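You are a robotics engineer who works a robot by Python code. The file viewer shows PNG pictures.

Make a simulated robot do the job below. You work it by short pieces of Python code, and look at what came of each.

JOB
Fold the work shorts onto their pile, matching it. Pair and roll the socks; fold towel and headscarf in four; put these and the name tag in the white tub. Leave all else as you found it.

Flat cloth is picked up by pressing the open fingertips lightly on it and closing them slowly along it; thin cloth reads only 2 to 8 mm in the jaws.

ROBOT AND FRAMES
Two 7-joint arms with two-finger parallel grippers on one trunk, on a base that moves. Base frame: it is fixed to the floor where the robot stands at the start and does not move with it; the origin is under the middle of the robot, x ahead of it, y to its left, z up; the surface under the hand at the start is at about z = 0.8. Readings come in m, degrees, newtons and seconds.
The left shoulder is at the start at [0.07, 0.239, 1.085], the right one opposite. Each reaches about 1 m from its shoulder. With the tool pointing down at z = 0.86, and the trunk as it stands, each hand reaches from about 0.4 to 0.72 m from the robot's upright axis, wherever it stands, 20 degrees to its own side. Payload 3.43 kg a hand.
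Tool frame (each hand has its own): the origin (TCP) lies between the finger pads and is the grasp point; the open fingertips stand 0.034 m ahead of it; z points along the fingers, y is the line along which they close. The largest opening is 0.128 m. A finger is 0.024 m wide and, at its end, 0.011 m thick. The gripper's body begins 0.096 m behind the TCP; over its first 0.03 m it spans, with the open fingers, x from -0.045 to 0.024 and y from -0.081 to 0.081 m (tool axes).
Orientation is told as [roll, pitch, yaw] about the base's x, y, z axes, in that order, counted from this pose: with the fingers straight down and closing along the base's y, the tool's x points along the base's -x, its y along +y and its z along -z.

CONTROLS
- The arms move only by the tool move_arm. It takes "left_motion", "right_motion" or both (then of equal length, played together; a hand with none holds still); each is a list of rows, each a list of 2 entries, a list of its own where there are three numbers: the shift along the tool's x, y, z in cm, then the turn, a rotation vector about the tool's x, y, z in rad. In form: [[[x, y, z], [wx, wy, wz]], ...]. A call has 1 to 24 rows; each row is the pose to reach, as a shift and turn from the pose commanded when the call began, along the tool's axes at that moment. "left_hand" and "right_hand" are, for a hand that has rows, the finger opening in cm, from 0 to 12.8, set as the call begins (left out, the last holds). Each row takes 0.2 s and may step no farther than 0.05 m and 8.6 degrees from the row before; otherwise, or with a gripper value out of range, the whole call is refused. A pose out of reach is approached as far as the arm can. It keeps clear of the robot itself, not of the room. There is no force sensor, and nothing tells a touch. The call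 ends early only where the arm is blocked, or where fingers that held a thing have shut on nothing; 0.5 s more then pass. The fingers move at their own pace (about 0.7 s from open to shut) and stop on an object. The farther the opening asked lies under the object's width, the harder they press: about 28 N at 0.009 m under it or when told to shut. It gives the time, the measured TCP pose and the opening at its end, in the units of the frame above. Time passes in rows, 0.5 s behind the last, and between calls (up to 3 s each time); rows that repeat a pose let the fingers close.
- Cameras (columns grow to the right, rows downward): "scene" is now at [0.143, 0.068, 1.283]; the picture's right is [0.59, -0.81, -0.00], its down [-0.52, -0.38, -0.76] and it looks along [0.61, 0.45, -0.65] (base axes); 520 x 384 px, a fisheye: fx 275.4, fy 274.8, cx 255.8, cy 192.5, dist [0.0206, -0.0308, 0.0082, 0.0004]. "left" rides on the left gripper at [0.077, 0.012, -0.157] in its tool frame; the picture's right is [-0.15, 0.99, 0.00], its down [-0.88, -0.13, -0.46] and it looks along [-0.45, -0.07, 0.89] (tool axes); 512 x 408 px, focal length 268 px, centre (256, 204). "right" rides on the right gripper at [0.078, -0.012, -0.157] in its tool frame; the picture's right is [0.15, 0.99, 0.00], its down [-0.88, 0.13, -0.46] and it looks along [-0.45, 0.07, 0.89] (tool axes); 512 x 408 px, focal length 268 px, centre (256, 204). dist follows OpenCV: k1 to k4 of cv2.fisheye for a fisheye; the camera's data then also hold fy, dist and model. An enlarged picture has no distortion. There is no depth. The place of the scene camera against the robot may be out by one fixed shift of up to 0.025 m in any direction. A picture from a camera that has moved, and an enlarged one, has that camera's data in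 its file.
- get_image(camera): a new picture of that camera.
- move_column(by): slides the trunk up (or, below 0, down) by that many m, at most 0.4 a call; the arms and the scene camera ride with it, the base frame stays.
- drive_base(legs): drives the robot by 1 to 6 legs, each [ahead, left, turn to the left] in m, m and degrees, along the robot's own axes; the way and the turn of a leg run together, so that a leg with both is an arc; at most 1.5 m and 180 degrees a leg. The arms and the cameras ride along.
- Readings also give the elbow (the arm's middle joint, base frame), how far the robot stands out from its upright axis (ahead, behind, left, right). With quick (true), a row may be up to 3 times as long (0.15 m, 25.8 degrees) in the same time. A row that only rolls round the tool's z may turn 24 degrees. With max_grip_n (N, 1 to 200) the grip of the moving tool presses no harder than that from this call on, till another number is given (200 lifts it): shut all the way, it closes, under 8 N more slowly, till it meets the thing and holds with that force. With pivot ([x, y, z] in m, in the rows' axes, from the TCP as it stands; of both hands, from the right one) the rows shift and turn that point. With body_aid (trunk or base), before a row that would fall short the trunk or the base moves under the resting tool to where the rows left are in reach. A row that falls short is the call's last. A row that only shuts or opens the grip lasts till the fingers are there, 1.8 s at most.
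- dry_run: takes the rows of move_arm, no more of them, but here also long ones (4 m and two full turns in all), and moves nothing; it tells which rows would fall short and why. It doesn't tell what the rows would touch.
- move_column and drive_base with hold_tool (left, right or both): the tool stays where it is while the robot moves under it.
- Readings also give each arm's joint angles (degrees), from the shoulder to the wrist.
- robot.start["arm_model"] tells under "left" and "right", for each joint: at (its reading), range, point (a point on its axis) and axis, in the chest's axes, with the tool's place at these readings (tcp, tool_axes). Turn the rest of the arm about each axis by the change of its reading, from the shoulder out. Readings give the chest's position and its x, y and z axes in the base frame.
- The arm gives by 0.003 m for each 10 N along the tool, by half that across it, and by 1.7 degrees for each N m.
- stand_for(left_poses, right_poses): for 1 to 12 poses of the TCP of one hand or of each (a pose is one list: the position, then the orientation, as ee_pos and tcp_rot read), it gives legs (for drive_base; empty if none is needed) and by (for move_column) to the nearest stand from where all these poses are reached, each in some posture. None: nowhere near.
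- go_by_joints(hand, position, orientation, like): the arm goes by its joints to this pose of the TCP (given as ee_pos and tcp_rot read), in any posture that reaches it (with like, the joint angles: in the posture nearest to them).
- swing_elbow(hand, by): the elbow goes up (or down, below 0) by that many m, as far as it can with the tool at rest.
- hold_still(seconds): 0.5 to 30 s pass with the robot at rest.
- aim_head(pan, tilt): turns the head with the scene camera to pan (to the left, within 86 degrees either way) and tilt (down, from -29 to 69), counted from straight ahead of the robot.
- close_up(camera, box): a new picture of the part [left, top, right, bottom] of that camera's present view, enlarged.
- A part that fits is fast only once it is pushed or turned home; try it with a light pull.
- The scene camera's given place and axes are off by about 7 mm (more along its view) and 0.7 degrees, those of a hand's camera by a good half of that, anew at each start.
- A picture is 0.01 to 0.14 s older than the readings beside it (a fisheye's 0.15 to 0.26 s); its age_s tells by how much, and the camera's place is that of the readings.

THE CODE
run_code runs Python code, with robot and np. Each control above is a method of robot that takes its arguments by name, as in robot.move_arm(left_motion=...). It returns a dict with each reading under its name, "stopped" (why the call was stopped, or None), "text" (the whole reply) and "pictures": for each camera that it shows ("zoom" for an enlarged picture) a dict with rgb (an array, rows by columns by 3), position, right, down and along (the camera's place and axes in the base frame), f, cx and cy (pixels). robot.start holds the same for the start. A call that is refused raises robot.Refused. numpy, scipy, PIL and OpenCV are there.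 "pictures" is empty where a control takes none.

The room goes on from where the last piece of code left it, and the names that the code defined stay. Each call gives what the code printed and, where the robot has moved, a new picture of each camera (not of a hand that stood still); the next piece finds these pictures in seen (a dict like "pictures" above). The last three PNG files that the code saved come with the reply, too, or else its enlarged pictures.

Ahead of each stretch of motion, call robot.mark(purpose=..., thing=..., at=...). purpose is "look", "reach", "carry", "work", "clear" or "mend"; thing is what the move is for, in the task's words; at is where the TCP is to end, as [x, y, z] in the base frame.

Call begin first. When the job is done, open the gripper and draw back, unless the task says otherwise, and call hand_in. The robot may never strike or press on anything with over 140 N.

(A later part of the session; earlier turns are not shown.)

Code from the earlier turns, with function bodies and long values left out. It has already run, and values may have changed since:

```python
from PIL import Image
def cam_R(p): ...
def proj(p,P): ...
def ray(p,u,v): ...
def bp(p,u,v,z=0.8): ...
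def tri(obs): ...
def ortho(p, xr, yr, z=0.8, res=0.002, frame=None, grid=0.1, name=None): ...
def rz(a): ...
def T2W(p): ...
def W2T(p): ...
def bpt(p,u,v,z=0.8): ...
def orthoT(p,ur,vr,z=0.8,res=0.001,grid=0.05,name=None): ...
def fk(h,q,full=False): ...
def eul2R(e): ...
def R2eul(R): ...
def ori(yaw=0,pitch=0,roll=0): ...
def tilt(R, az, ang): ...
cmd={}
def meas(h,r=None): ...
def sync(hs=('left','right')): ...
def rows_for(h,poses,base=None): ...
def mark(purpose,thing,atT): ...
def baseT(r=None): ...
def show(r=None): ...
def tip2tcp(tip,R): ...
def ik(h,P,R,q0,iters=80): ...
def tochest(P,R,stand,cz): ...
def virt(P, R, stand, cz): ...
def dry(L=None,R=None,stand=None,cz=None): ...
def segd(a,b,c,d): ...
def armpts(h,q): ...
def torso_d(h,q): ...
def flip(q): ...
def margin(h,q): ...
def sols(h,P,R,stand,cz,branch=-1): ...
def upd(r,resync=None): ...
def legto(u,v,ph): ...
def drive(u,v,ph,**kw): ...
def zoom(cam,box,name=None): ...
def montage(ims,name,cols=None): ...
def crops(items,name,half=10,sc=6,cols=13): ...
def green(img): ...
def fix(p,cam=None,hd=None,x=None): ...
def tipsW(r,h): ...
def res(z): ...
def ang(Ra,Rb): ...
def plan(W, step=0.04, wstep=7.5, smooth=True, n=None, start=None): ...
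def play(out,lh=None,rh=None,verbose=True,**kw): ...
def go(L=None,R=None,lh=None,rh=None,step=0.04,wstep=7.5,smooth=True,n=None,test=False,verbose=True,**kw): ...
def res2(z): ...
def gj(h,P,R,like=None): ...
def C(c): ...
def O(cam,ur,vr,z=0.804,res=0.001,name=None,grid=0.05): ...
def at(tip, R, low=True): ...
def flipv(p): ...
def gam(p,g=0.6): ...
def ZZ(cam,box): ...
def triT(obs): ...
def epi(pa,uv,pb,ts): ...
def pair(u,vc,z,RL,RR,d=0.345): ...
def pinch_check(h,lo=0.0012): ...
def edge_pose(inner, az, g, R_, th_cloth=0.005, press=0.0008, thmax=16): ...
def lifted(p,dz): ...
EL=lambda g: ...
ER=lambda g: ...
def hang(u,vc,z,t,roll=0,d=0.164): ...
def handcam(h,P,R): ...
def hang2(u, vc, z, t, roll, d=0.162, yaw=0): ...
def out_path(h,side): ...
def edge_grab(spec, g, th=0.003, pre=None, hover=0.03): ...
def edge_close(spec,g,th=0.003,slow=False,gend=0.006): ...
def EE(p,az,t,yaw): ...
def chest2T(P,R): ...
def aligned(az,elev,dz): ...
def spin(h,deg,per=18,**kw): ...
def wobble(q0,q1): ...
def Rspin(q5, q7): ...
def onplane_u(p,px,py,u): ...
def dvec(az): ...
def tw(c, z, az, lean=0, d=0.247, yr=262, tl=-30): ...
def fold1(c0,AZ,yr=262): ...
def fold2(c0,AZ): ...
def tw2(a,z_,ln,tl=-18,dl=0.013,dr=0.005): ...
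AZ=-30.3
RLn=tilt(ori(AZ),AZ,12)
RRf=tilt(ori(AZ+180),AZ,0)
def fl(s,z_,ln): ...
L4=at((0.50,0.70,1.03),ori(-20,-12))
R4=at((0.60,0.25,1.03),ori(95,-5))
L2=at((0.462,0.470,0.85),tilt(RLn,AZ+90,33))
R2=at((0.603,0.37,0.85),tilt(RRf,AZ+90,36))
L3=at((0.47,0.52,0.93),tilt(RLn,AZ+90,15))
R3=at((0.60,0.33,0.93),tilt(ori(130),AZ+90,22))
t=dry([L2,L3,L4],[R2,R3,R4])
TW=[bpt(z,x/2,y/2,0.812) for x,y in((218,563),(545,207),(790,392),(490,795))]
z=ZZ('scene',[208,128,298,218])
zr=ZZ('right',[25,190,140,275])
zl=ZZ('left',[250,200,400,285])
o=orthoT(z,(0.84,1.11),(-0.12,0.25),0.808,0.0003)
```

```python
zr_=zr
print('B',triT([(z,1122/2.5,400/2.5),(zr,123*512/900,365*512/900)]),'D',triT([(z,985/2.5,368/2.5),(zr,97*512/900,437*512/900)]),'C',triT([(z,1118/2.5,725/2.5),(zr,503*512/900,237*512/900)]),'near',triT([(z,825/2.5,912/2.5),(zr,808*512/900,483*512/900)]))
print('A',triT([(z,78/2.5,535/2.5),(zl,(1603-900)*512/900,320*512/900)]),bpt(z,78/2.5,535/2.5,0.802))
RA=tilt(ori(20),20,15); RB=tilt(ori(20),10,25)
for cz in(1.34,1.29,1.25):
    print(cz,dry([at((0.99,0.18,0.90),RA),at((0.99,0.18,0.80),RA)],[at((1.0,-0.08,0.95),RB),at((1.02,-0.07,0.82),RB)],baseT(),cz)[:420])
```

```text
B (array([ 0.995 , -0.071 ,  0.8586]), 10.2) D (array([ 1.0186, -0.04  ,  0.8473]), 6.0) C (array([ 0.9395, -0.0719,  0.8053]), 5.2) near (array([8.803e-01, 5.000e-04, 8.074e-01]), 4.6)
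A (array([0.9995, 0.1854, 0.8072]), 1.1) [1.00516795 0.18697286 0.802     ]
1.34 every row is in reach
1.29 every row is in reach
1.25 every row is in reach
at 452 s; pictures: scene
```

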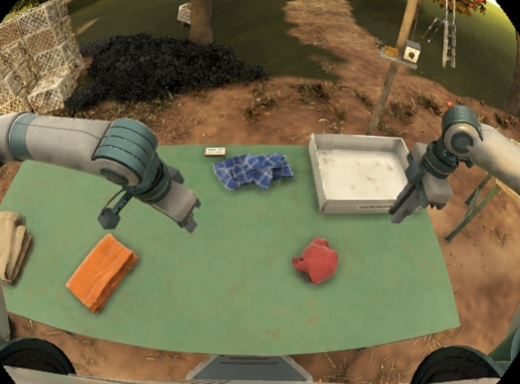

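```python
mark('reach','headscarf',(0.98,0.18,0.92))
RB=tilt(ori(30),10,18)
go(L=[at((0.99,0.178,0.885),RA)],R=[at((1.02,-0.055,0.95),RB)],lh=3.0,rh=3.0)
zr=ZZ('right',[130,20,380,220]); zl=ZZ('left',[100,30,350,230])
Image.fromarray(zr['rgb']).resize((1280,1020),Image.LANCZOS).save('z1.png'); Image.fromarray(zl['rgb']).resize((1024,816),Image.LANCZOS).save('z2.png')
```

```text
left T [0.9817 0.1761 0.9181] rpy [ -0.3 -15.2  20.3] gap 0.0298 err [-0.   1.1  0.3] q [74.9, 14.0, -91.7, 57.4, 65.7, -71.2, 68.9] elb [0.66 0.36 1.23]
right T [ 1.0102 -0.0563  0.9825] rpy [ -6.4 -16.7  31. ] gap 0.0296 err [0.6 0.5 0.2] q [72.5, 14.8, -74.0, 58.2, 60.0, -75.0, 12.1] elb [ 0.66 -0.27  1.22]
base [ 0.184  0.056 -0.05 ] chest z 1.3384 head [0.0, 52.0] t 455.9 stopped None
at 456 s; pictures: scene, right, left, z1.png, z2.png
```

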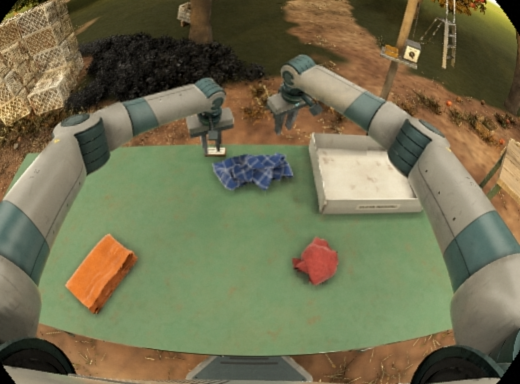

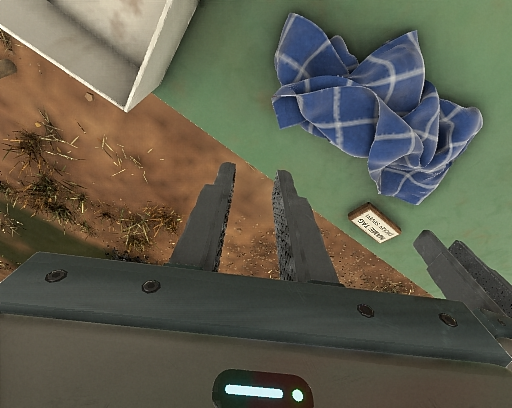

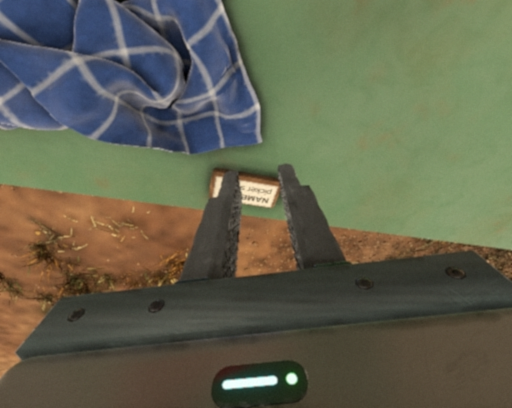

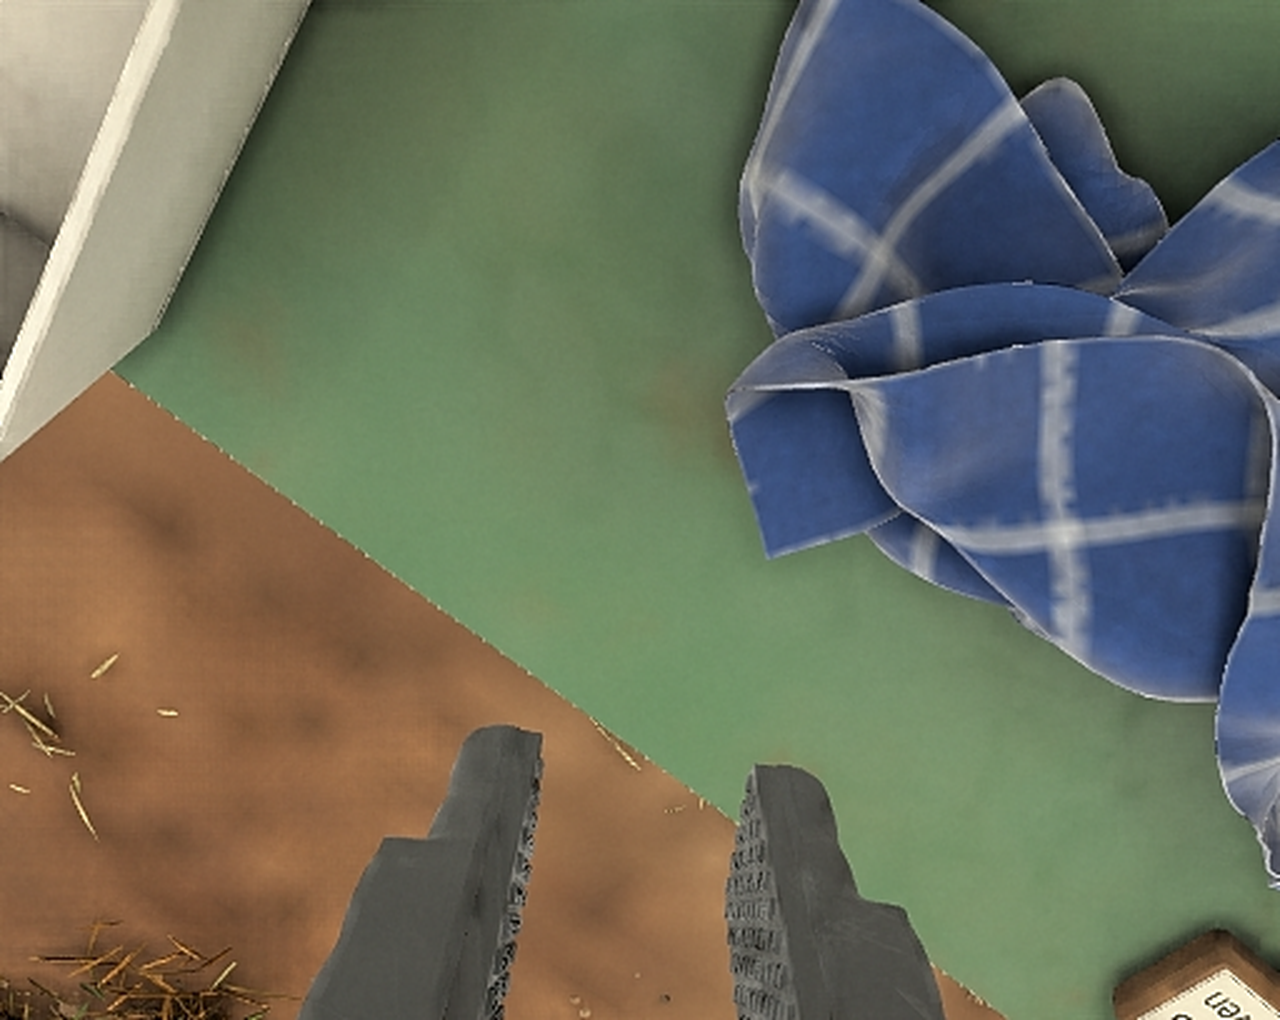

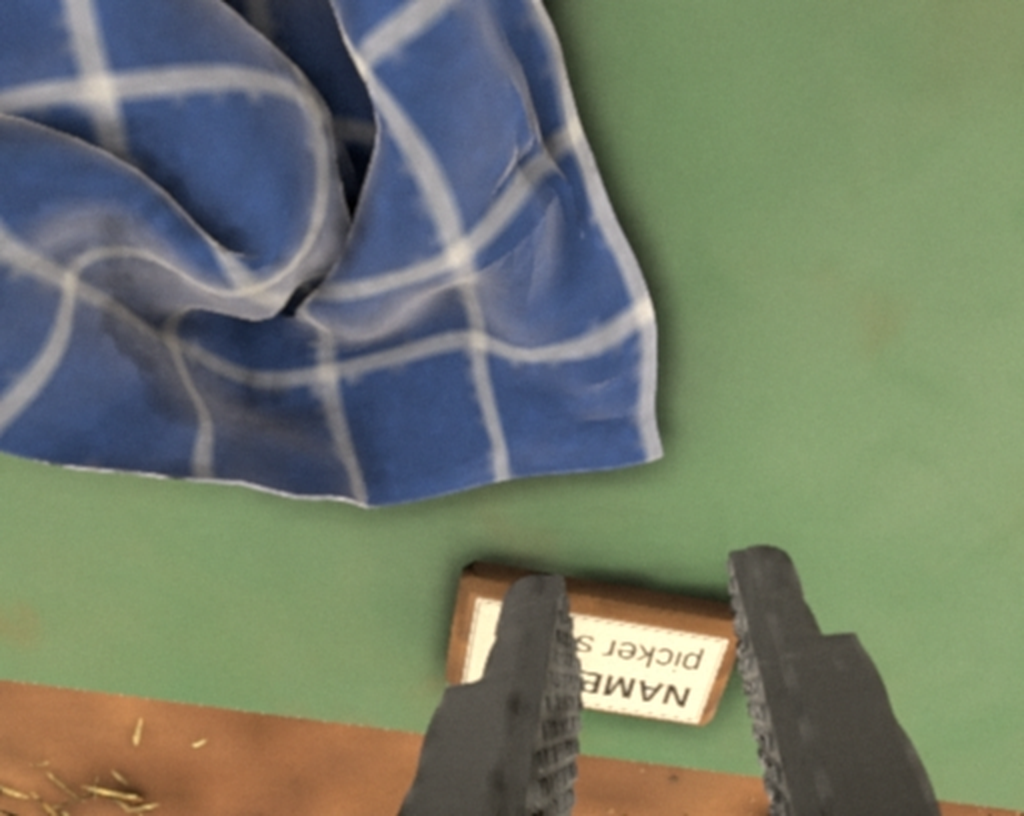

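```python
k=512/900
zz=ZZ('right',[255,70,335,150]); Image.fromarray(zz['rgb']).resize((1024,816),Image.LANCZOS).save('z1.png')
zs=ZZ('scene',[268,142,300,174]); Image.fromarray(zs['rgb']).resize((1040,1040),Image.LANCZOS).save('z2.png')
print('D',triT([(z,985/2.5,368/2.5),(zr,770/2.5,557/2.5)]),triT([(zr_,97*k,437*k),(zr,770/2.5,557/2.5)]))
print('B',triT([(z,1122/2.5,400/2.5),(zr,728/2.5,400/2.5)]),triT([(zr_,123*k,365*k),(zr,728/2.5,400/2.5)]))
print('E',triT([(z,1070/2.5,430/2.5),(zr,850/2.5,385/2.5)]),triT([(zr_,208*k,482*k),(zr,850/2.5,385/2.5)]))
print('A',triT([(z,78/2.5,535/2.5),(zl,661/2,457/2)]),'A1',triT([(z,115/2.5,655/2.5),(zl,652/2,310/2)]),'A2',triT([(z,232/2.5,493/2.5),(zl,502/2,478/2)]))
print(W2T(zr['position']))
```

```text
D (array([ 1.0193, -0.04  ,  0.8493]), 0.2) (array([ 1.0214, -0.0376,  0.8428]), 2.8)
B (array([ 0.9943, -0.0702,  0.8641]), 0.8) (array([ 0.9986, -0.0671,  0.8513]), 2.6)
E (array([ 0.9763, -0.0566,  0.8716]), 0.9) (array([ 0.9734, -0.0547,  0.872 ]), 9.5)
A (array([0.9927, 0.1845, 0.8155]), 0.4) A1 (array([0.9627, 0.1749, 0.8048]), 2.7) A2 (array([1.0045, 0.1475, 0.818 ]), 1.8)
[ 0.90343999 -0.11234961  1.10904795]
at 456 s; pictures: z1.png, z2.png
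```

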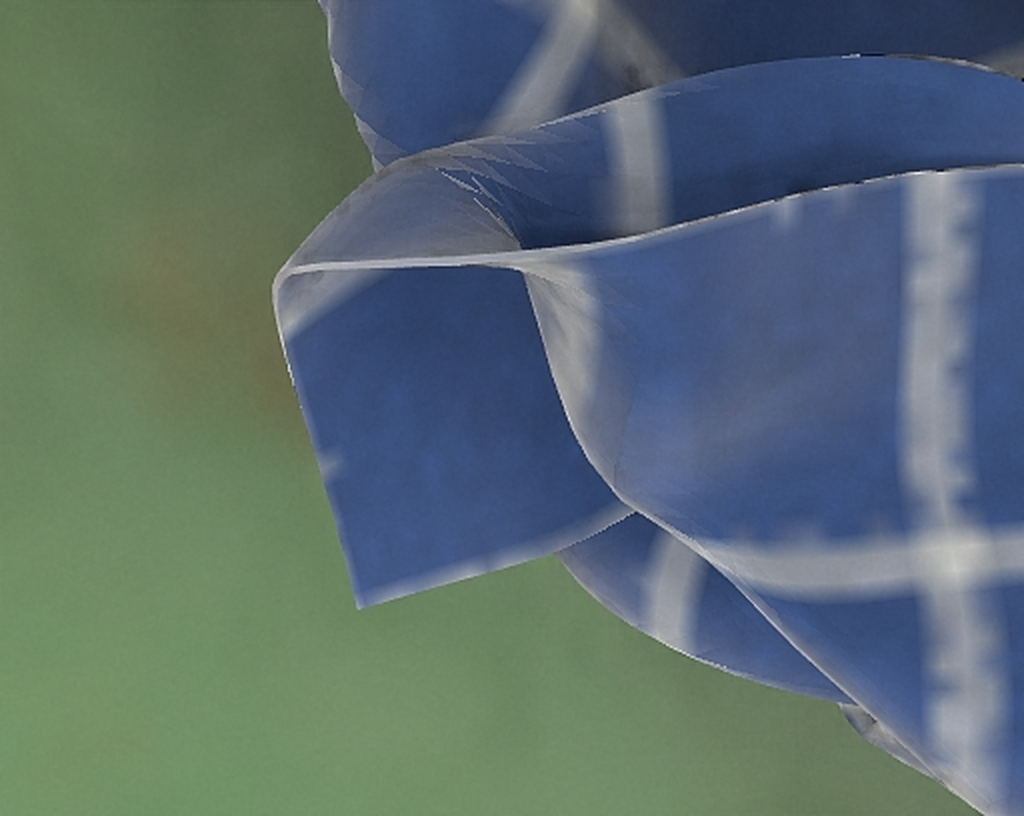

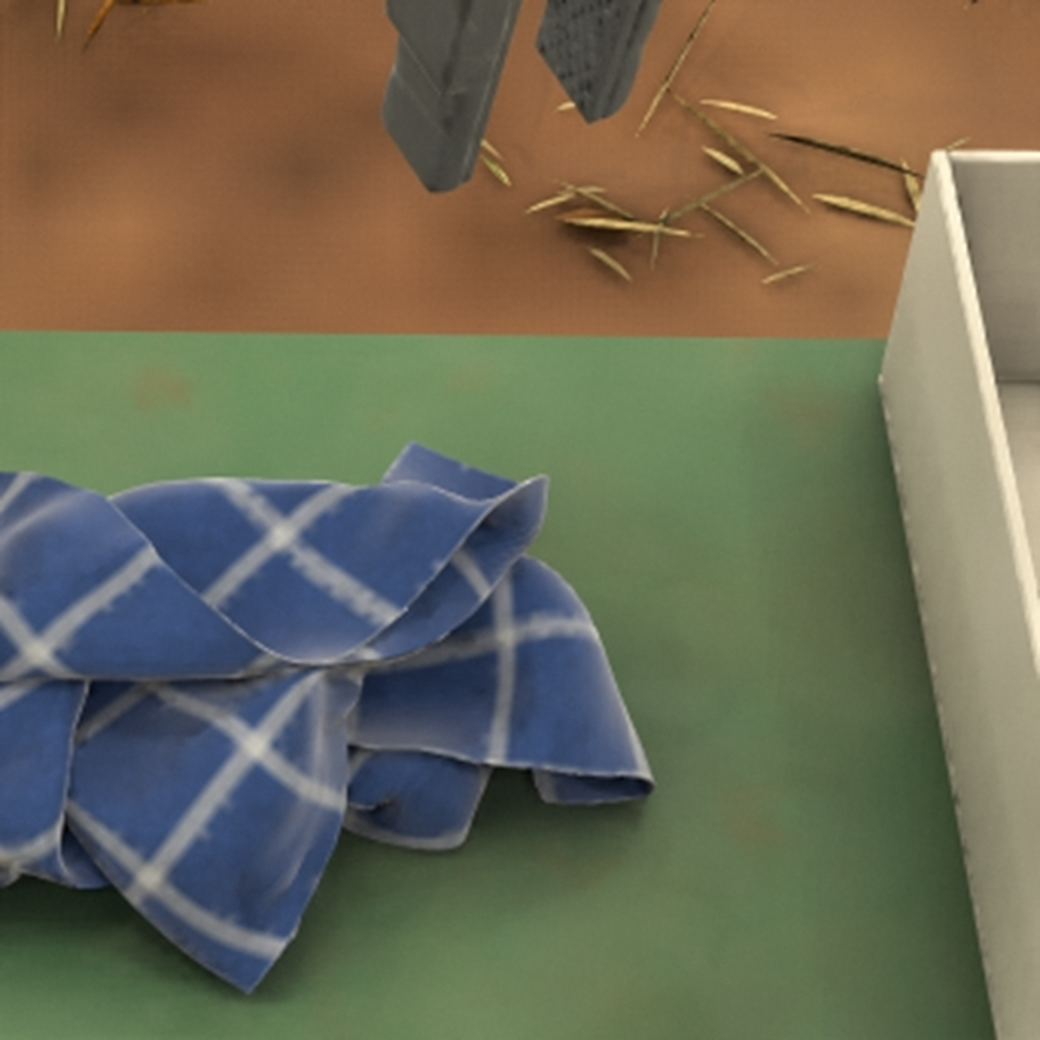

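```python
Dp=triT([(zs,411/2,443/2),(zz,360/2,607/2)]); Tk=triT([(zs,465/2,467/2),(zz,332/2,465/2)]); print(Dp,Tk)
# second edge: meet of the two viewing planes
def plane(p,a,b): return np.cross(W2T(ray(p,*a)),W2T(ray(p,*b)))
d2=np.cross(plane(zs,(411/2,443/2),(385/2,481/2)),plane(zz,(360/2,607/2),(555/2,552/2))); d2/=np.linalg.norm(d2); d2*=np.sign(d2[1]); print('edge2',d2)
d2b=np.cross(plane(zr_,(97*k,437*k),(190*k,490*k)),plane(zz,(360/2,607/2),(555/2,552/2))); d2b/=np.linalg.norm(d2b); d2b*=np.sign(d2b[1]); print('edge2b',d2b)
d1=Tk[0]-Dp[0]; d1/=np.linalg.norm(d1); print('edge1',d1,d1@d2)
D0=Dp[0]
for p_,r_ in((15,25),(22,25),(28,25),(25,32)):
    RD=tilt(tilt(ori(42),42,p_),132,r_)
    for cz in(1.34,1.28):
        print(p_,r_,cz,dry(None,[at(D0+d1*0.013+[0.005,-0.005,0.03],RD),at(D0+d1*0.013+[0.005,-0.005,-0.01],RD)],baseT(),cz)[:200])
```

```text
(array([ 1.0213, -0.0389,  0.847 ]), 3.3) (array([ 1.0105, -0.0516,  0.8496]), 4.4)
edge2 [-0.84417537  0.25183081  0.47323269]
edge2b [-0.8830166   0.41145209  0.22580713]
edge1 [-0.640085   -0.75269255  0.15409454] 0.42371538950116994
15 25 1.34 right hand would fall short: row 1, 2 (row 1: the arm is stretched; short by 0.029 m and 12.0 degrees; no clear posture reaches the last pose from here; it does with the base 0.1 m ahead and 0.0 to th
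15 25 1.28 right hand would fall short: row 1, 2 (row 1: the arm is stretched; short by 0.008 m and 10.0 degrees; no clear posture reaches the last pose from here; it does with the base 0.1 m ahead and 0.0 to th
22 25 1.34 right hand would fall short: row 1, 2 (row 1: the arm is stretched; short by 0.018 m and 8.0 degrees; the last pose is in reach with the trunk moved by -0.15 m; with body_aid the robot looks for a pla
22 25 1.28 right hand would fall short: row 1, 2 (row 1: the arm is stretched; short by 0.003 m and 4.0 degrees; the last pose is in reach with the trunk moved by -0.1 m; with body_aid the robot looks for a plac
28 25 1.34 right hand would fall short: row 1, 2 (row 1: the arm is stretched; short by 0.007 m and 3.0 degrees; the last pose is in reach with the trunk moved by -0.1 m; with body_aid the robot looks for a plac
28 25 1.28 right hand would fall short: row 2 (row 2: the arm is stretched; short by 0.008 m and 0.0 degrees; the last pose is in reach with the trunk moved by -0.05 m; with body_aid the robot looks for a place 
25 32 1.34 right hand would fall short: row 1, 2 (row 1: the arm is stretched; short by 0.024 m and 12.0 degrees; the last pose is in reach with the trunk moved by -0.25 m; with body_aid the robot looks for a pl
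25 32 1.28 right hand would fall short: row 1, 2 (row 1: the arm is stretched; short by 0.006 m and 8.0 degrees; the last pose is in reach with the trunk moved by -0.2 m; with body_aid the robot looks for a plac
at 456 s; pictures: scene
```

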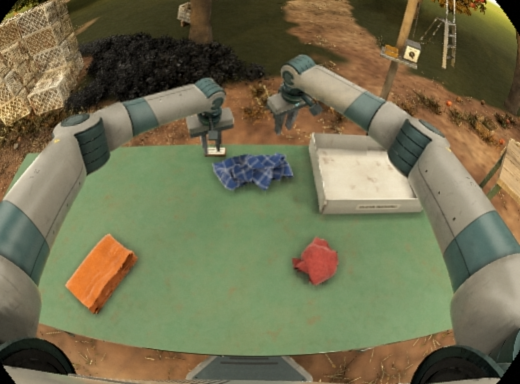

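```python
A0=np.array([0.9935,0.1847,0.814])
def sc(c,z_,az,lean=0,d=0.385,tl=-15,tr=15):
    n=dvec(az+90); c=np.array([c[0],c[1],z_])
    return at(c+n*d/2,tilt(tilt(ori(-90+az),az-90,abs(tl)),az,lean)),at(c-n*d/2,tilt(tilt(ori(-90+az),az-90,tr),az,lean))
for stand in((0.195,0.06,10),(0.195,0.06,15)):
  for cz in(1.34,1.29):
    RD=tilt(tilt(ori(40),40,22),130,28); RA=tilt(ori(20),20,25)
    print(stand,cz,dry([at(A0+[0,0,0.03],RA),at(A0-[0.015,0,0.01],tilt(RA,-70,8))],[at(D0+d1*0.013+[0.005,-0.005,0.03],RD),at(D0+d1*0.013+[0.005,-0.005,-0.012],RD)],stand,cz)[:330])
for stand,AZ_,N_ in(((0.12,0.0,15),60,(0.70,0.06)),((0.12,0.0,25),60,(0.70,0.06)),((0.15,-0.03,25),55,(0.70,0.08))):
    e_=dvec(AZ_)[:2]; N_=np.array(N_)
    sq=[sc(N_-e_*0.04,1.23,AZ_,0,tl=10,tr=25),sc(N_+e_*0.20,1.0,AZ_,15,tl=10,tr=20),sc(N_+e_*0.015,0.82,AZ_,38,tl=5,tr=15)]
    print(stand,AZ_,dry([x[0] for x in sq],[x[1] for x in sq],stand,1.40)[:600])
```

```text
(0.195, 0.06, 10) 1.34 every row is in reach
(0.195, 0.06, 10) 1.29 every row is in reach
(0.195, 0.06, 15) 1.34 every row is in reach
(0.195, 0.06, 15) 1.29 every row is in reach
(0.12, 0.0, 15) 60 every row is in reach
(0.12, 0.0, 25) 60 every row is in reach
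(0.15, -0.03, 25) 55 every row is in reach
at 456 s; pictures: scene
```

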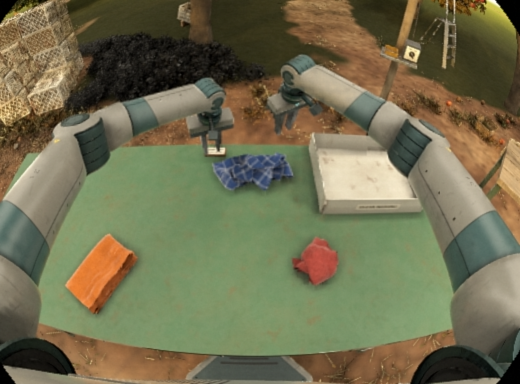

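```python
for px,py in((900,510),(960,560),(1010,610),(1080,660),(1150,695),(870,535),(920,575)):
    print((px,py),[bpt(zr,px/2.5,py/2.5,zz_).round(3)[:2].tolist() for zz_ in(0.81,0.83,0.85,0.865)])
print('X',triT([(z,855/2.5,460/2.5),(zr,1065/2.5,532/2.5)]),'stripe end',triT([(z,915/2.5,408/2.5),(zr,945/2.5,545/2.5)]),triT([(z,790/2.5,403/2.5),(zr,1078/2.5,658/2.5)]))
for ln in(8,12,16):
    RD=tilt(ori(3),3,ln)
    for cz in(1.34,1.29): print(ln,cz,dry(None,[at((1.019,-0.042,0.88),RD),at((1.019,-0.042,0.832),RD)],baseT(),cz)[:150])
```

```text
(900, 510) [[1.008, -0.015], [1.001, -0.021], [0.994, -0.028], [0.989, -0.033]]
(960, 560) [[1.008, 0.004], [1.001, -0.003], [0.994, -0.011], [0.989, -0.017]]
(1010, 610) [[1.009, 0.022], [1.002, 0.013], [0.995, 0.004], [0.99, -0.002]]
(1080, 660) [[1.007, 0.045], [1.0, 0.034], [0.993, 0.024], [0.988, 0.016]]
(1150, 695) [[1.003, 0.064], [0.996, 0.052], [0.989, 0.041], [0.984, 0.032]]
(870, 535) [[1.017, -0.015], [1.01, -0.022], [1.002, -0.028], [0.996, -0.033]]
(920, 575) [[1.017, 0.0], [1.009, -0.007], [1.002, -0.015], [0.996, -0.02]]
X (array([ 0.9726, -0.0064,  0.8646]), 1.2) stripe end (array([ 0.9886, -0.0211,  0.8657]), 1.4) (array([0.9846, 0.01  , 0.8728]), 2.1)
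8 1.34 right hand would fall short: row 2 (row 2: the arm is stretched; short by 0.036 m and 0.0 degrees; the last pose is in reach with the trunk moved by -
8 1.29 every row is in reach
12 1.34 every row is in reach
12 1.29 every row is in reach
16 1.34 every row is in reach
16 1.29 every row is in reach
at 456 s; pictures: scene
```

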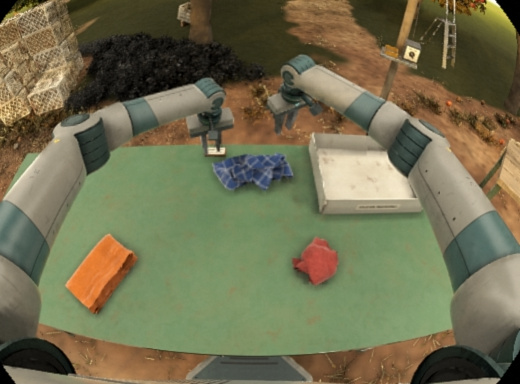

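```python
RA=tilt(ori(18),18,12); RD=tilt(ori(3),3,12); gA=0.028
specA={'left':((0.985,0.169),-72,RA)}
pA=lifted(edge_pose(*specA['left'][:2],gA,RA,0.0015),0.0015)
pD=at((1.0175,-0.0415,0.833),RD)
t=dry([lifted(pA,0.03),pA],[lifted(pD,0.04),pD]); print(t)
if t.startswith('every'):
    mark('reach','headscarf',pD[0])
    go(L=[lifted(pA,0.035),pA+(0.012,)],R=[lifted(pD,0.045),pD+(0.012,)],lh=gA*100,rh=5.6)
    zl=ZZ('left',[176,90,336,220]); zr=ZZ('right',[166,90,346,230]); zs=ZZ('scene',[262,135,307,180]); montage([zl,zr,zs],'z1.png')
```

```text
every row is in reach
left T [0.9741 0.1818 0.8365] rpy [ -2.5 -12.2  18.7] gap 0.0298 err [0.6 0.3 1.2] q [68.3, 11.8, -90.8, 47.9, 67.2, -63.3, 60.6] elb [0.65 0.35 1.18]
right T [ 1.0117 -0.0428  0.8662] rpy [ -0.2 -12.    3. ] gap 0.0556 err [ 1.2 -0.9 -0.1] q [66.9, 1.4, -70.5, 29.4, 57.1, -67.6, 25.4] elb [ 0.65 -0.17  1.18]
base [ 0.184  0.056 -0.05 ] chest z 1.3393 head [0.0, 52.0] t 458.4 stopped None
at 458 s; pictures: scene, right, left, z1.png
```

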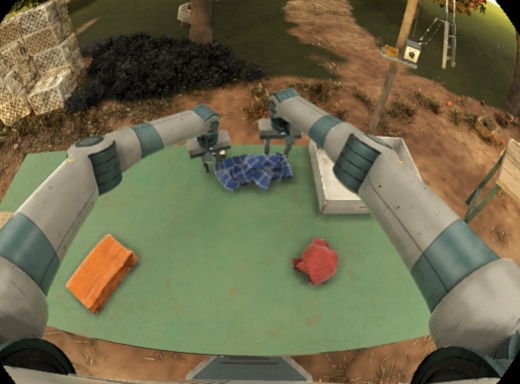

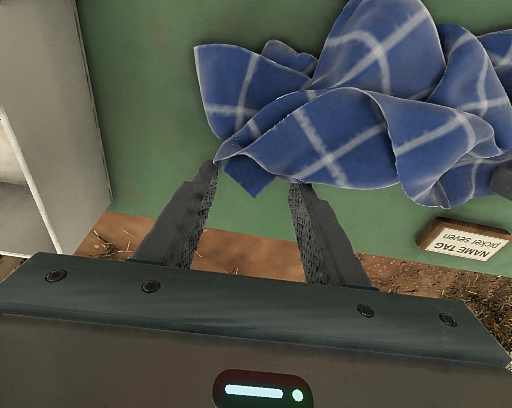

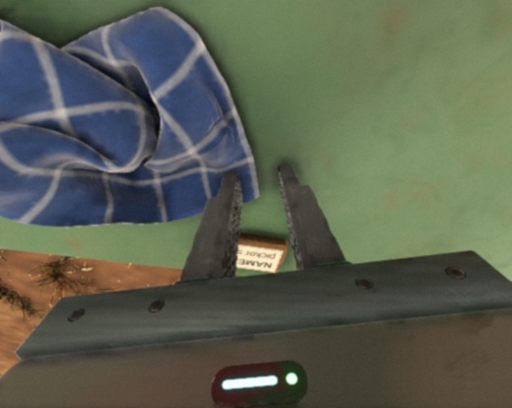

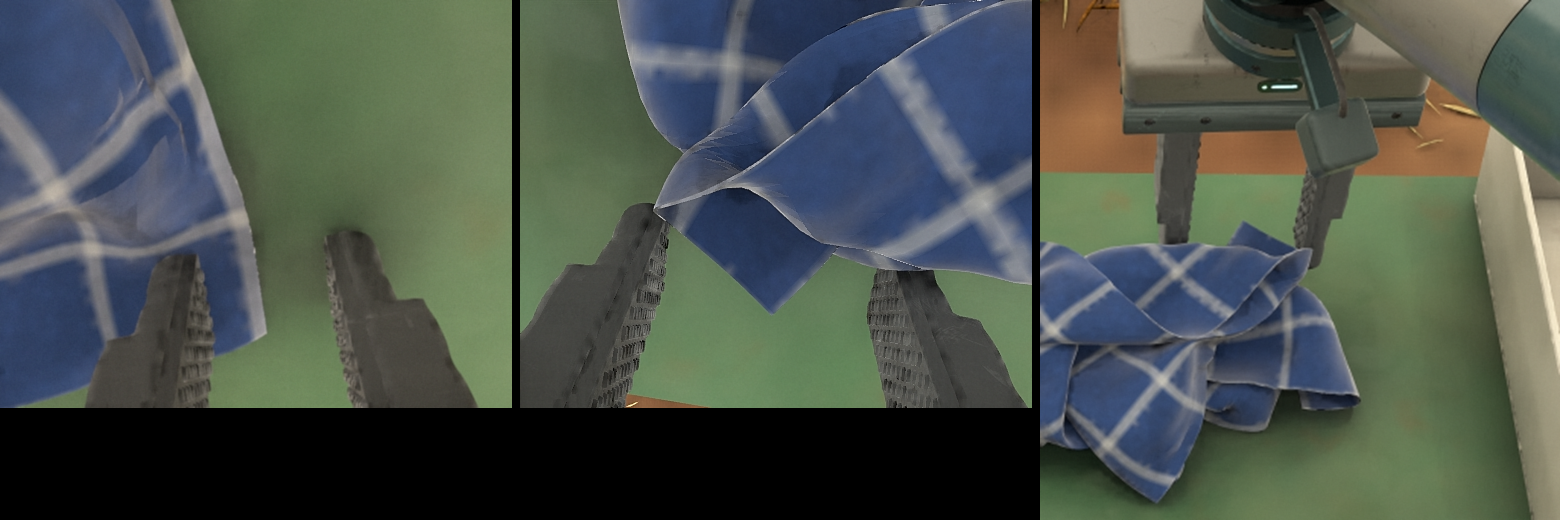

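```python
gs=[0.0268,0.0238,0.0208,0.0178,0.0148,0.012]
play({'left':[lifted(edge_pose(*specA['left'][:2],x,RA,0.0015),0.0015) for x in gs],'right':[pD]*6},lh=0,rh=0,max_grip_n=7.9,verbose=False)
play({'left':[lifted(edge_pose(*specA['left'][:2],0.006,RA,0.0015,thmax=8),0.0015)],'right':[pD]},lh=0,rh=0,max_grip_n=30)
zl=ZZ('left',[176,90,336,220]); zr=ZZ('right',[166,90,346,230]); zs=ZZ('scene',[262,135,307,180]); montage([zl,zr,zs],'z1.png')
```

```text
left T [0.9773 0.1744 0.8365] rpy [ -6.9 -11.9  19.4] gap 0.0 err [1.1 1.1 1.1] q [67.4, 13.0, -88.7, 48.9, 68.2, -60.5, 59.6] elb [0.65 0.36 1.18]
right T [ 1.0112 -0.0424  0.8668] rpy [ -0.1 -11.8   3. ] gap 0.0019 err [ 0.8 -0.5  0.5] q [67.0, 1.3, -70.3, 29.3, 57.0, -67.9, 25.3] elb [ 0.65 -0.17  1.18]
base [ 0.184  0.056 -0.05 ] chest z 1.3393 head [0.0, 52.0] t 462.8 stopped None
at 463 s; pictures: scene, right, left, z1.png
```

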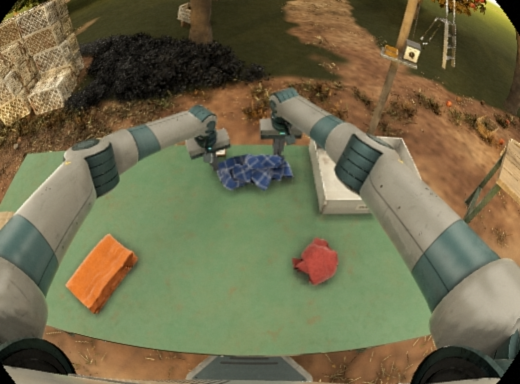

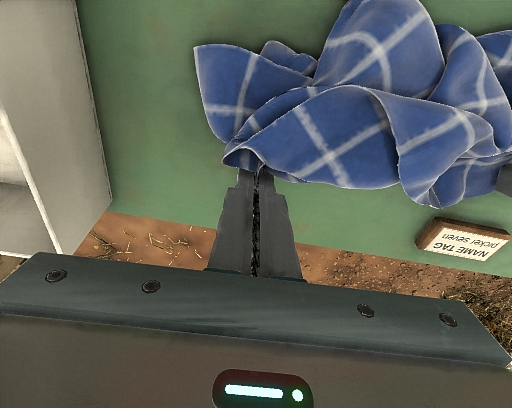

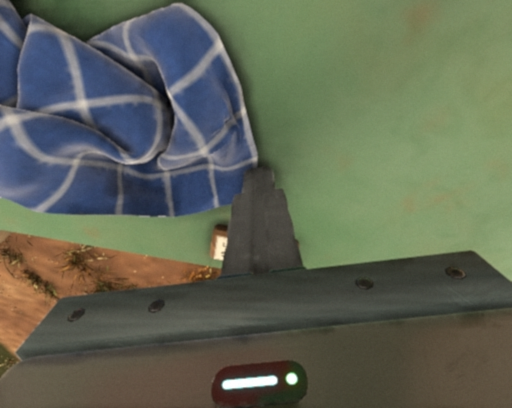

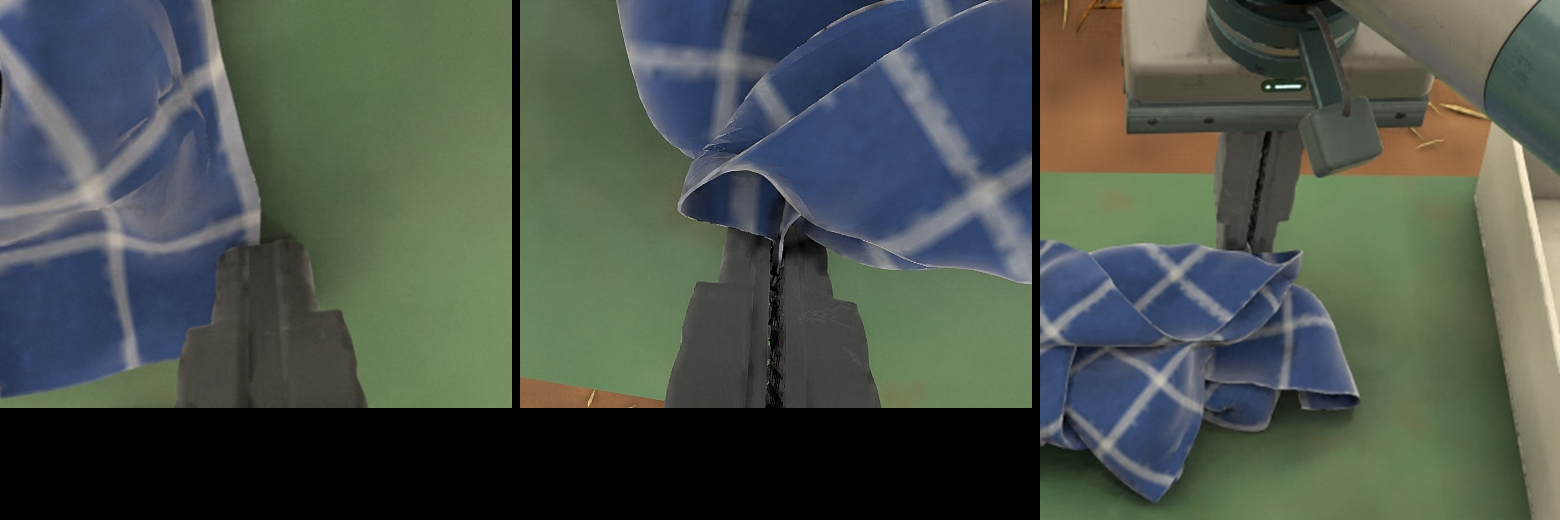

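```python
RA=tilt(ori(18),18,4); gA=0.028
def ep0(inner,az,g,R_,z_=0.7990):
    c=np.array(inner)-dvec(az)[:2]*g/2; return at((c[0],c[1],z_),R_)
innA=(0.984,0.163)
pA=ep0(innA,-72,gA,RA)
up=lifted(ep0((0.985,0.166),-72,0.014,tilt(ori(18),18,9)),0.016)
t=dry([up,lifted(pA,0.012),pA],None); print(t)
if t.startswith('every'):
    mark('mend','headscarf',pA[0])
    play({'left':[up]},verbose=False)
    play({'left':[lifted(pA,0.016),lifted(pA,0.014)]},lh=gA*100,verbose=False)
    zl0=ZZ('left',[176,90,336,220])
    play({'left':[lifted(pA,0.005),pA]})
    zl=ZZ('left',[176,90,336,220]); montage([zl0,zl],'z1.png')
```

```text
every row is in reach
left T [0.9782 0.176  0.8357] rpy [-0.2 -3.9 18.1] gap 0.0279 err [0.8 0.4 2.8] q [68.6, 1.6, -85.8, 24.2, 75.0, -68.7, 42.8] elb [0.65 0.27 1.19]
right T [ 1.0108 -0.0429  0.8673] rpy [ -0.1 -11.8   3. ] gap 0.0019 err [ 0.3 -1.   1. ] q [67.0, 1.3, -70.3, 29.4, 57.0, -67.9, 25.3] elb [ 0.65 -0.17  1.18]
base [ 0.184  0.056 -0.05 ] chest z 1.3395 head [0.0, 52.0] t 467.3 stopped None
at 467 s; pictures: scene, left, z1.png
```

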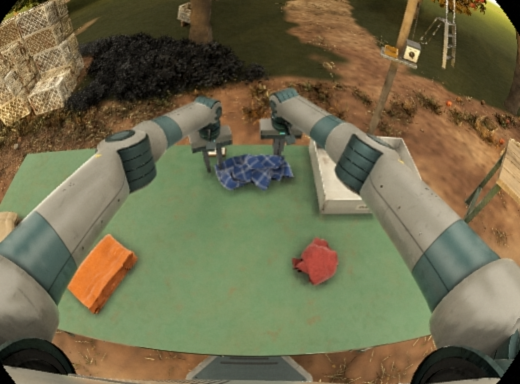

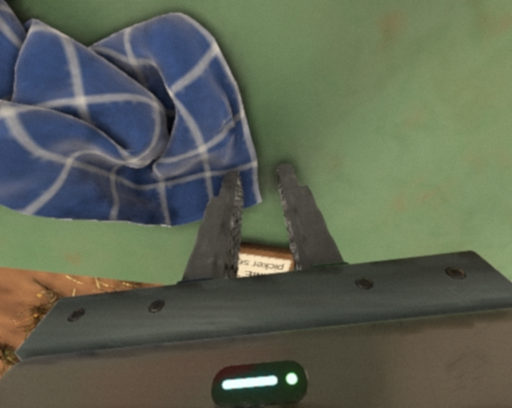

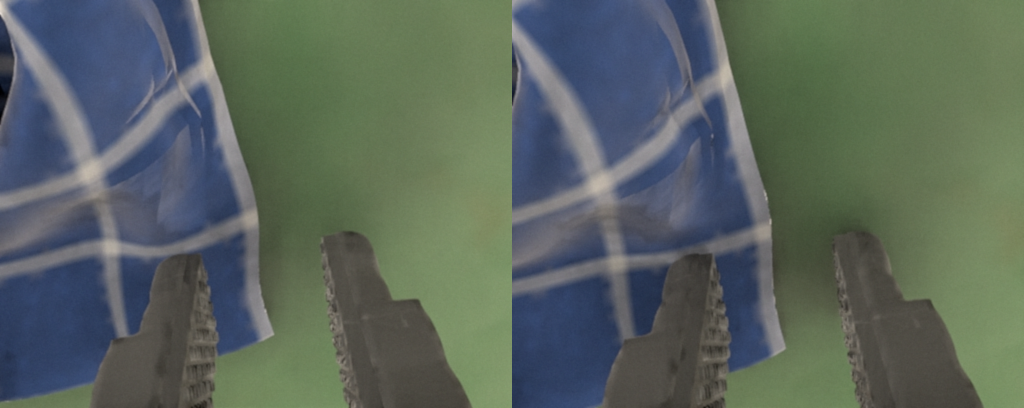

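```python
gs=[0.0250,0.022,0.019,0.016,0.013,0.010,0.007]
play({'left':[ep0(innA,-72,x,RA) for x in gs]},lh=0,max_grip_n=7.9,verbose=False)
play({'left':[cmd['left']]},lh=0,max_grip_n=30)
zl=ZZ('left',[196,120,316,220]); zs=ZZ('scene',[200,145,245,190]); montage([zl,zs],'z1.png')
```

```text
left T [0.9824 0.1657 0.8358] rpy [-0.3 -3.8 17.9] gap 0.0 err [1.8 0.1 2.9] q [69.3, -4.0, -86.8, 12.9, 78.3, -67.4, 36.6] elb [0.65 0.23 1.19]
right T [ 1.0108 -0.043   0.867 ] rpy [ -0.1 -11.8   3. ] gap 0.0019 err [ 0.4 -1.1  0.7] q [67.0, 1.3, -70.3, 29.4, 57.0, -68.0, 25.3] elb [ 0.65 -0.17  1.18]
base [ 0.184  0.056 -0.05 ] chest z 1.3389 head [0.0, 52.0] t 469.3 stopped None
at 469 s; pictures: scene, left, z1.png
```

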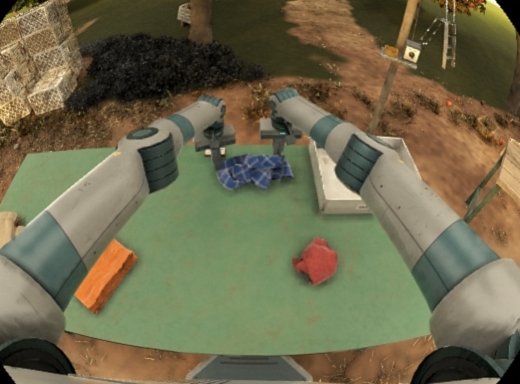

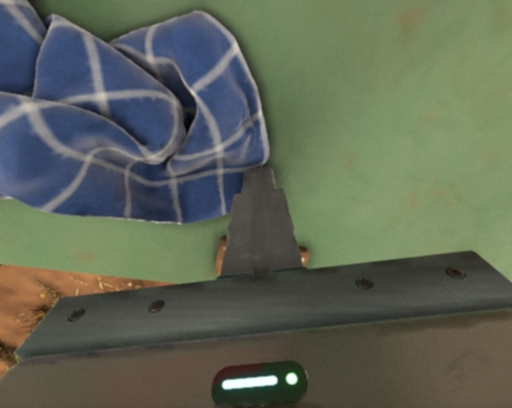

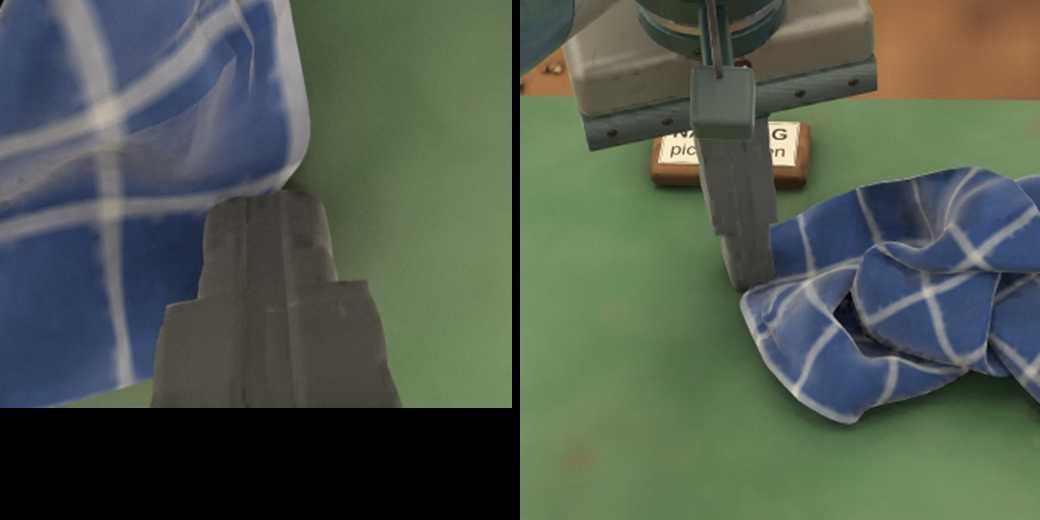

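```python
mark('carry','headscarf',(0.95,0.17,0.91))
go(L=[at((0.965,0.172,0.865),tilt(ori(8),8,10))],R=[at((1.0,-0.05,0.89),tilt(ori(-5),0,14))],step=0.02)
zl=ZZ('left',[156,60,356,230]); zr=ZZ('right',[156,60,356,230]); zs=ZZ('scene',[195,115,305,215]); montage([zl,zr,zs],'z1.png')
```

```text
left T [0.9589 0.1718 0.8987] rpy [ -0.1 -10.    7.9] gap 0.0 err [-0.3  0.7  0.2] q [74.1, 15.3, -92.8, 58.5, 71.7, -69.9, 55.2] elb [0.66 0.37 1.22]
right T [ 0.9918 -0.0507  0.9234] rpy [  1.  -13.7  -4.9] gap 0.0019 err [ 0.1 -0.7  0.4] q [67.8, 11.2, -72.1, 53.4, 55.6, -76.5, 45.4] elb [ 0.65 -0.24  1.19]
base [ 0.184  0.056 -0.05 ] chest z 1.3386 head [0.0, 52.0] t 471.5 stopped None
at 472 s; pictures: scene, right, left, z1.png
```

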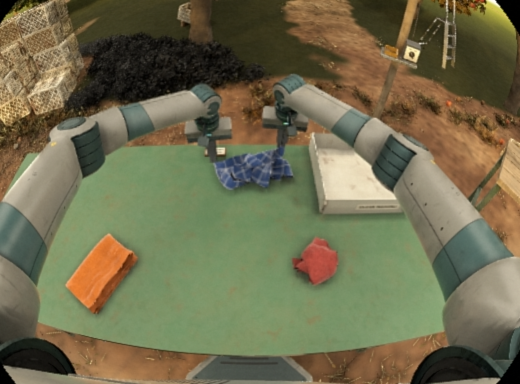

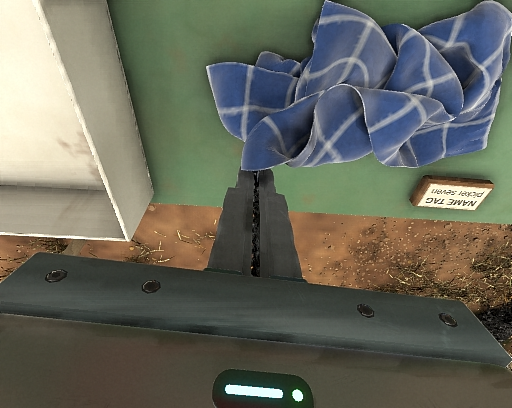

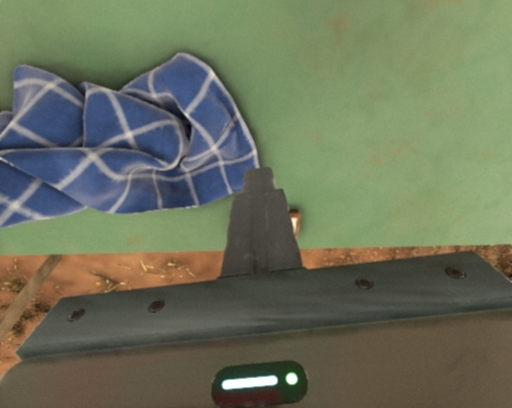

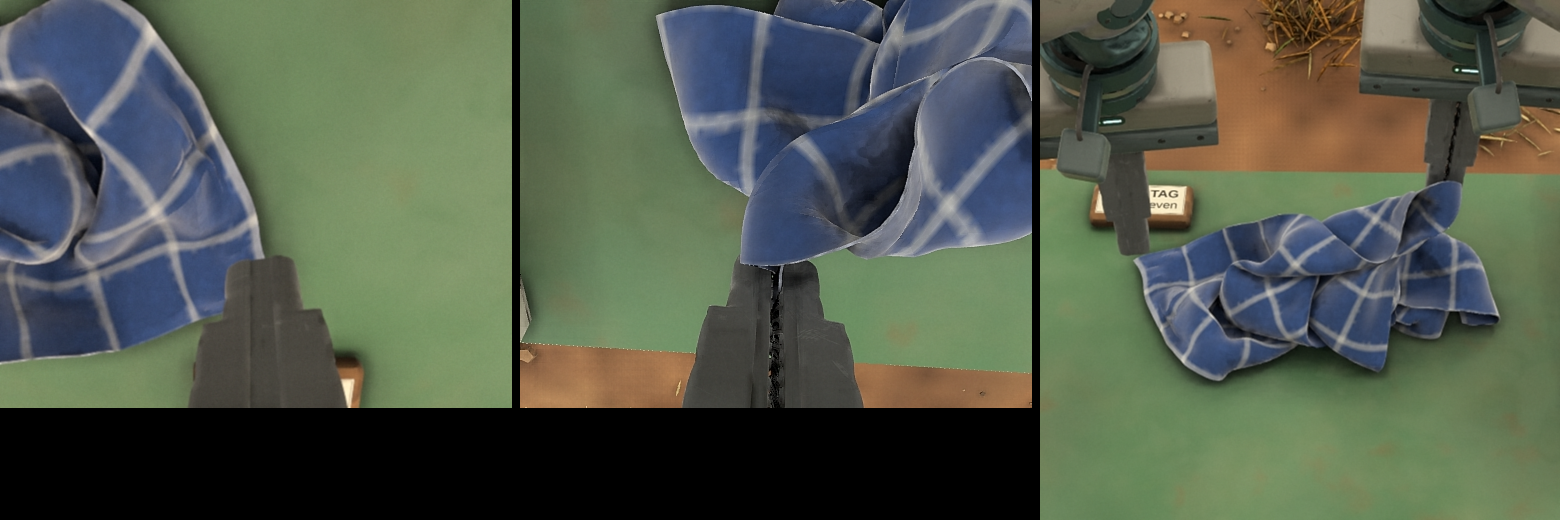

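```python
zs=ZZ('scene',[205,145,250,190]); zr=ZZ('right',[420,80,512,190]); zl=ZZ('left',[170,120,300,230])
montage([Image.fromarray(a['rgb']).resize((a['rgb'].shape[1]*5//4,a['rgb'].shape[0]*5//4),Image.LANCZOS) for a in(zs,zr,zl)],'z1.png')
print(zs['rgb'].shape,zr['rgb'].shape)
```

```text
(520, 520, 3) (408, 512, 3)
at 472 s; pictures: z1.png
```

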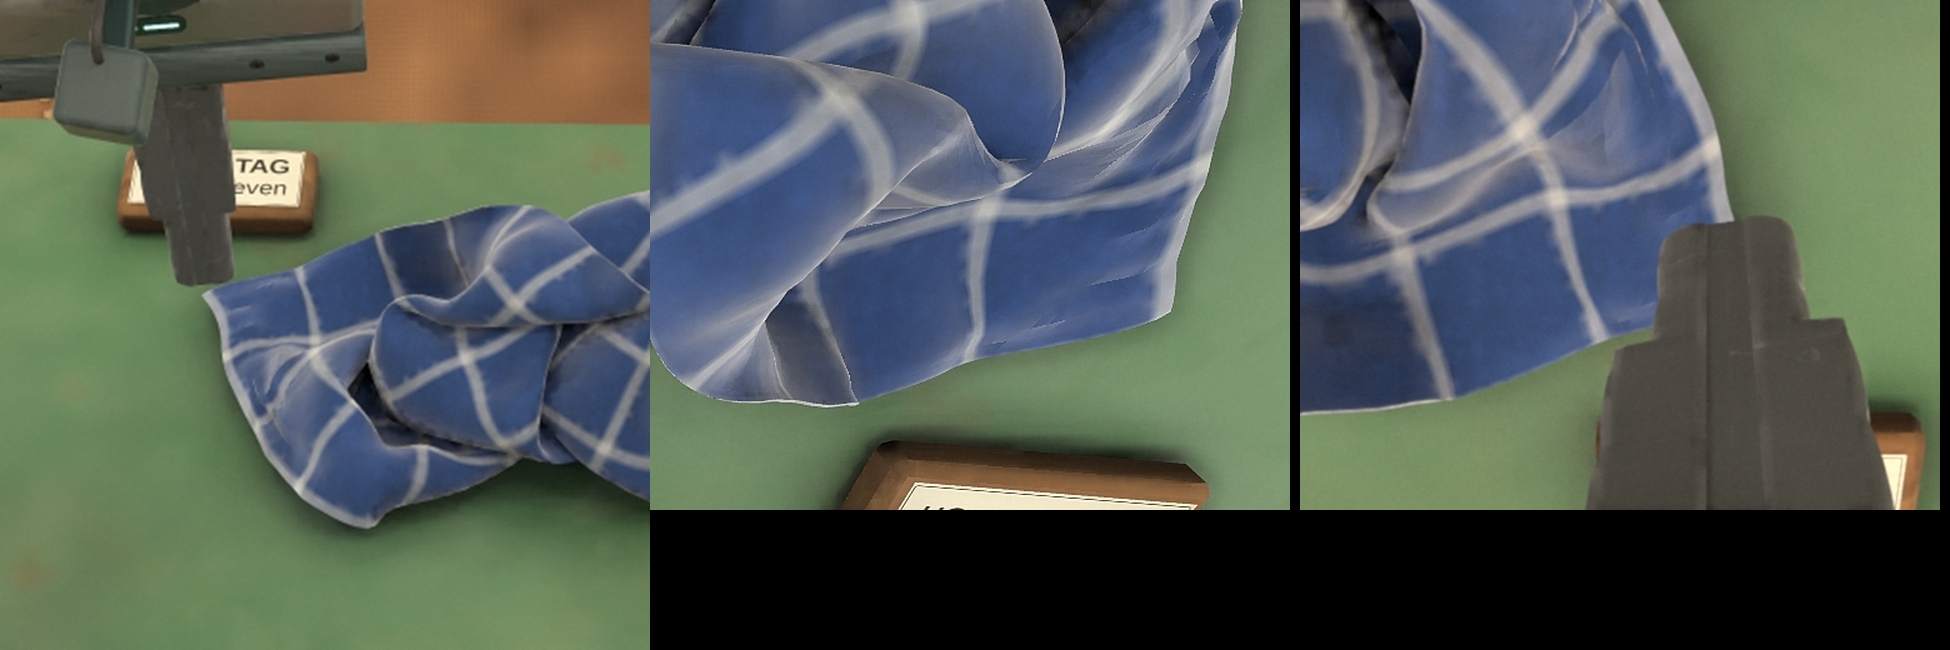

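```python
f=0.8
print('A',triT([(zs,202*f,294*f),(zr,(1171-650)*f,311*f)]))
print('A1',triT([(zs,221*f,357*f),(zr,(1208-650)*f,162*f)]),triT([(zs,221*f,357*f),(zr,(1208-650)*f,162*f),(zl,(1718-1300)*f,148*f)]))
print('A2',triT([(zs,299*f,266*f),(zr,(972-650)*f,360*f)]),triT([(zs,299*f,266*f),(zr,(972-650)*f,360*f),(zl,(1600-1300)*f,340*f)]))
print('A3',triT([(zs,377*f,234*f),(zr,(856-650)*f,403*f),(zl,(1447-1300)*f,399*f)]))
print('X',triT([(zs,313*f,333*f),(zr,(988-650)*f,207*f),(zl,(1557-1300)*f,198*f)]))
print('tag near edge',bpt(zs,125*f,233*f,0.801),bpt(zs,312*f,235*f,0.801))
```

```text
A (array([0.9998, 0.1838, 0.8092]), 2.3)
A1 (array([0.9685, 0.1735, 0.8064]), 4.2) (array([0.9673, 0.1721, 0.8077]), 4.2)
A2 (array([1.014 , 0.1459, 0.8109]), 2.3) (array([1.0126, 0.1451, 0.8117]), 4.6)
A3 (array([1.0159, 0.1131, 0.8275]), 3.7)
X (array([0.9817, 0.1373, 0.8037]), 6.6)
tag near edge [1.04192737 0.22059619 0.801     ] [1.04174168 0.14351702 0.801     ]
at 472 s; pictures: none, as the robot has not moved
```

```python
RA=tilt(ori(20),15,4); cA=(0.9955,0.1528); gA=0.042
pA=at((*cA,0.7998),RA)
t=dry([lifted(pA,0.02),pA],[cmd['right']]*2,baseT(),1.299); print(t)
if t.startswith('every'):
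    mark('mend','headscarf',pA[0])
    upd(robot.move_column(by=-0.04,hold_tool='right'),('left','right'))
    go(L=[lifted(pA,0.02),pA+(0.01,)],lh=gA*100)
    zl=ZZ('left',[176,100,336,230]); montage([zl],'z1.png')
```

```text
left hand would fall short: row 2 (row 2: the arm is stretched; short by 0.006 m and 0.0 degrees; the last pose is in reach with the trunk moved by -0.05 m; with body_aid the robot looks for a place from which the rows are in reach)
at 472 s; pictures: scene
```

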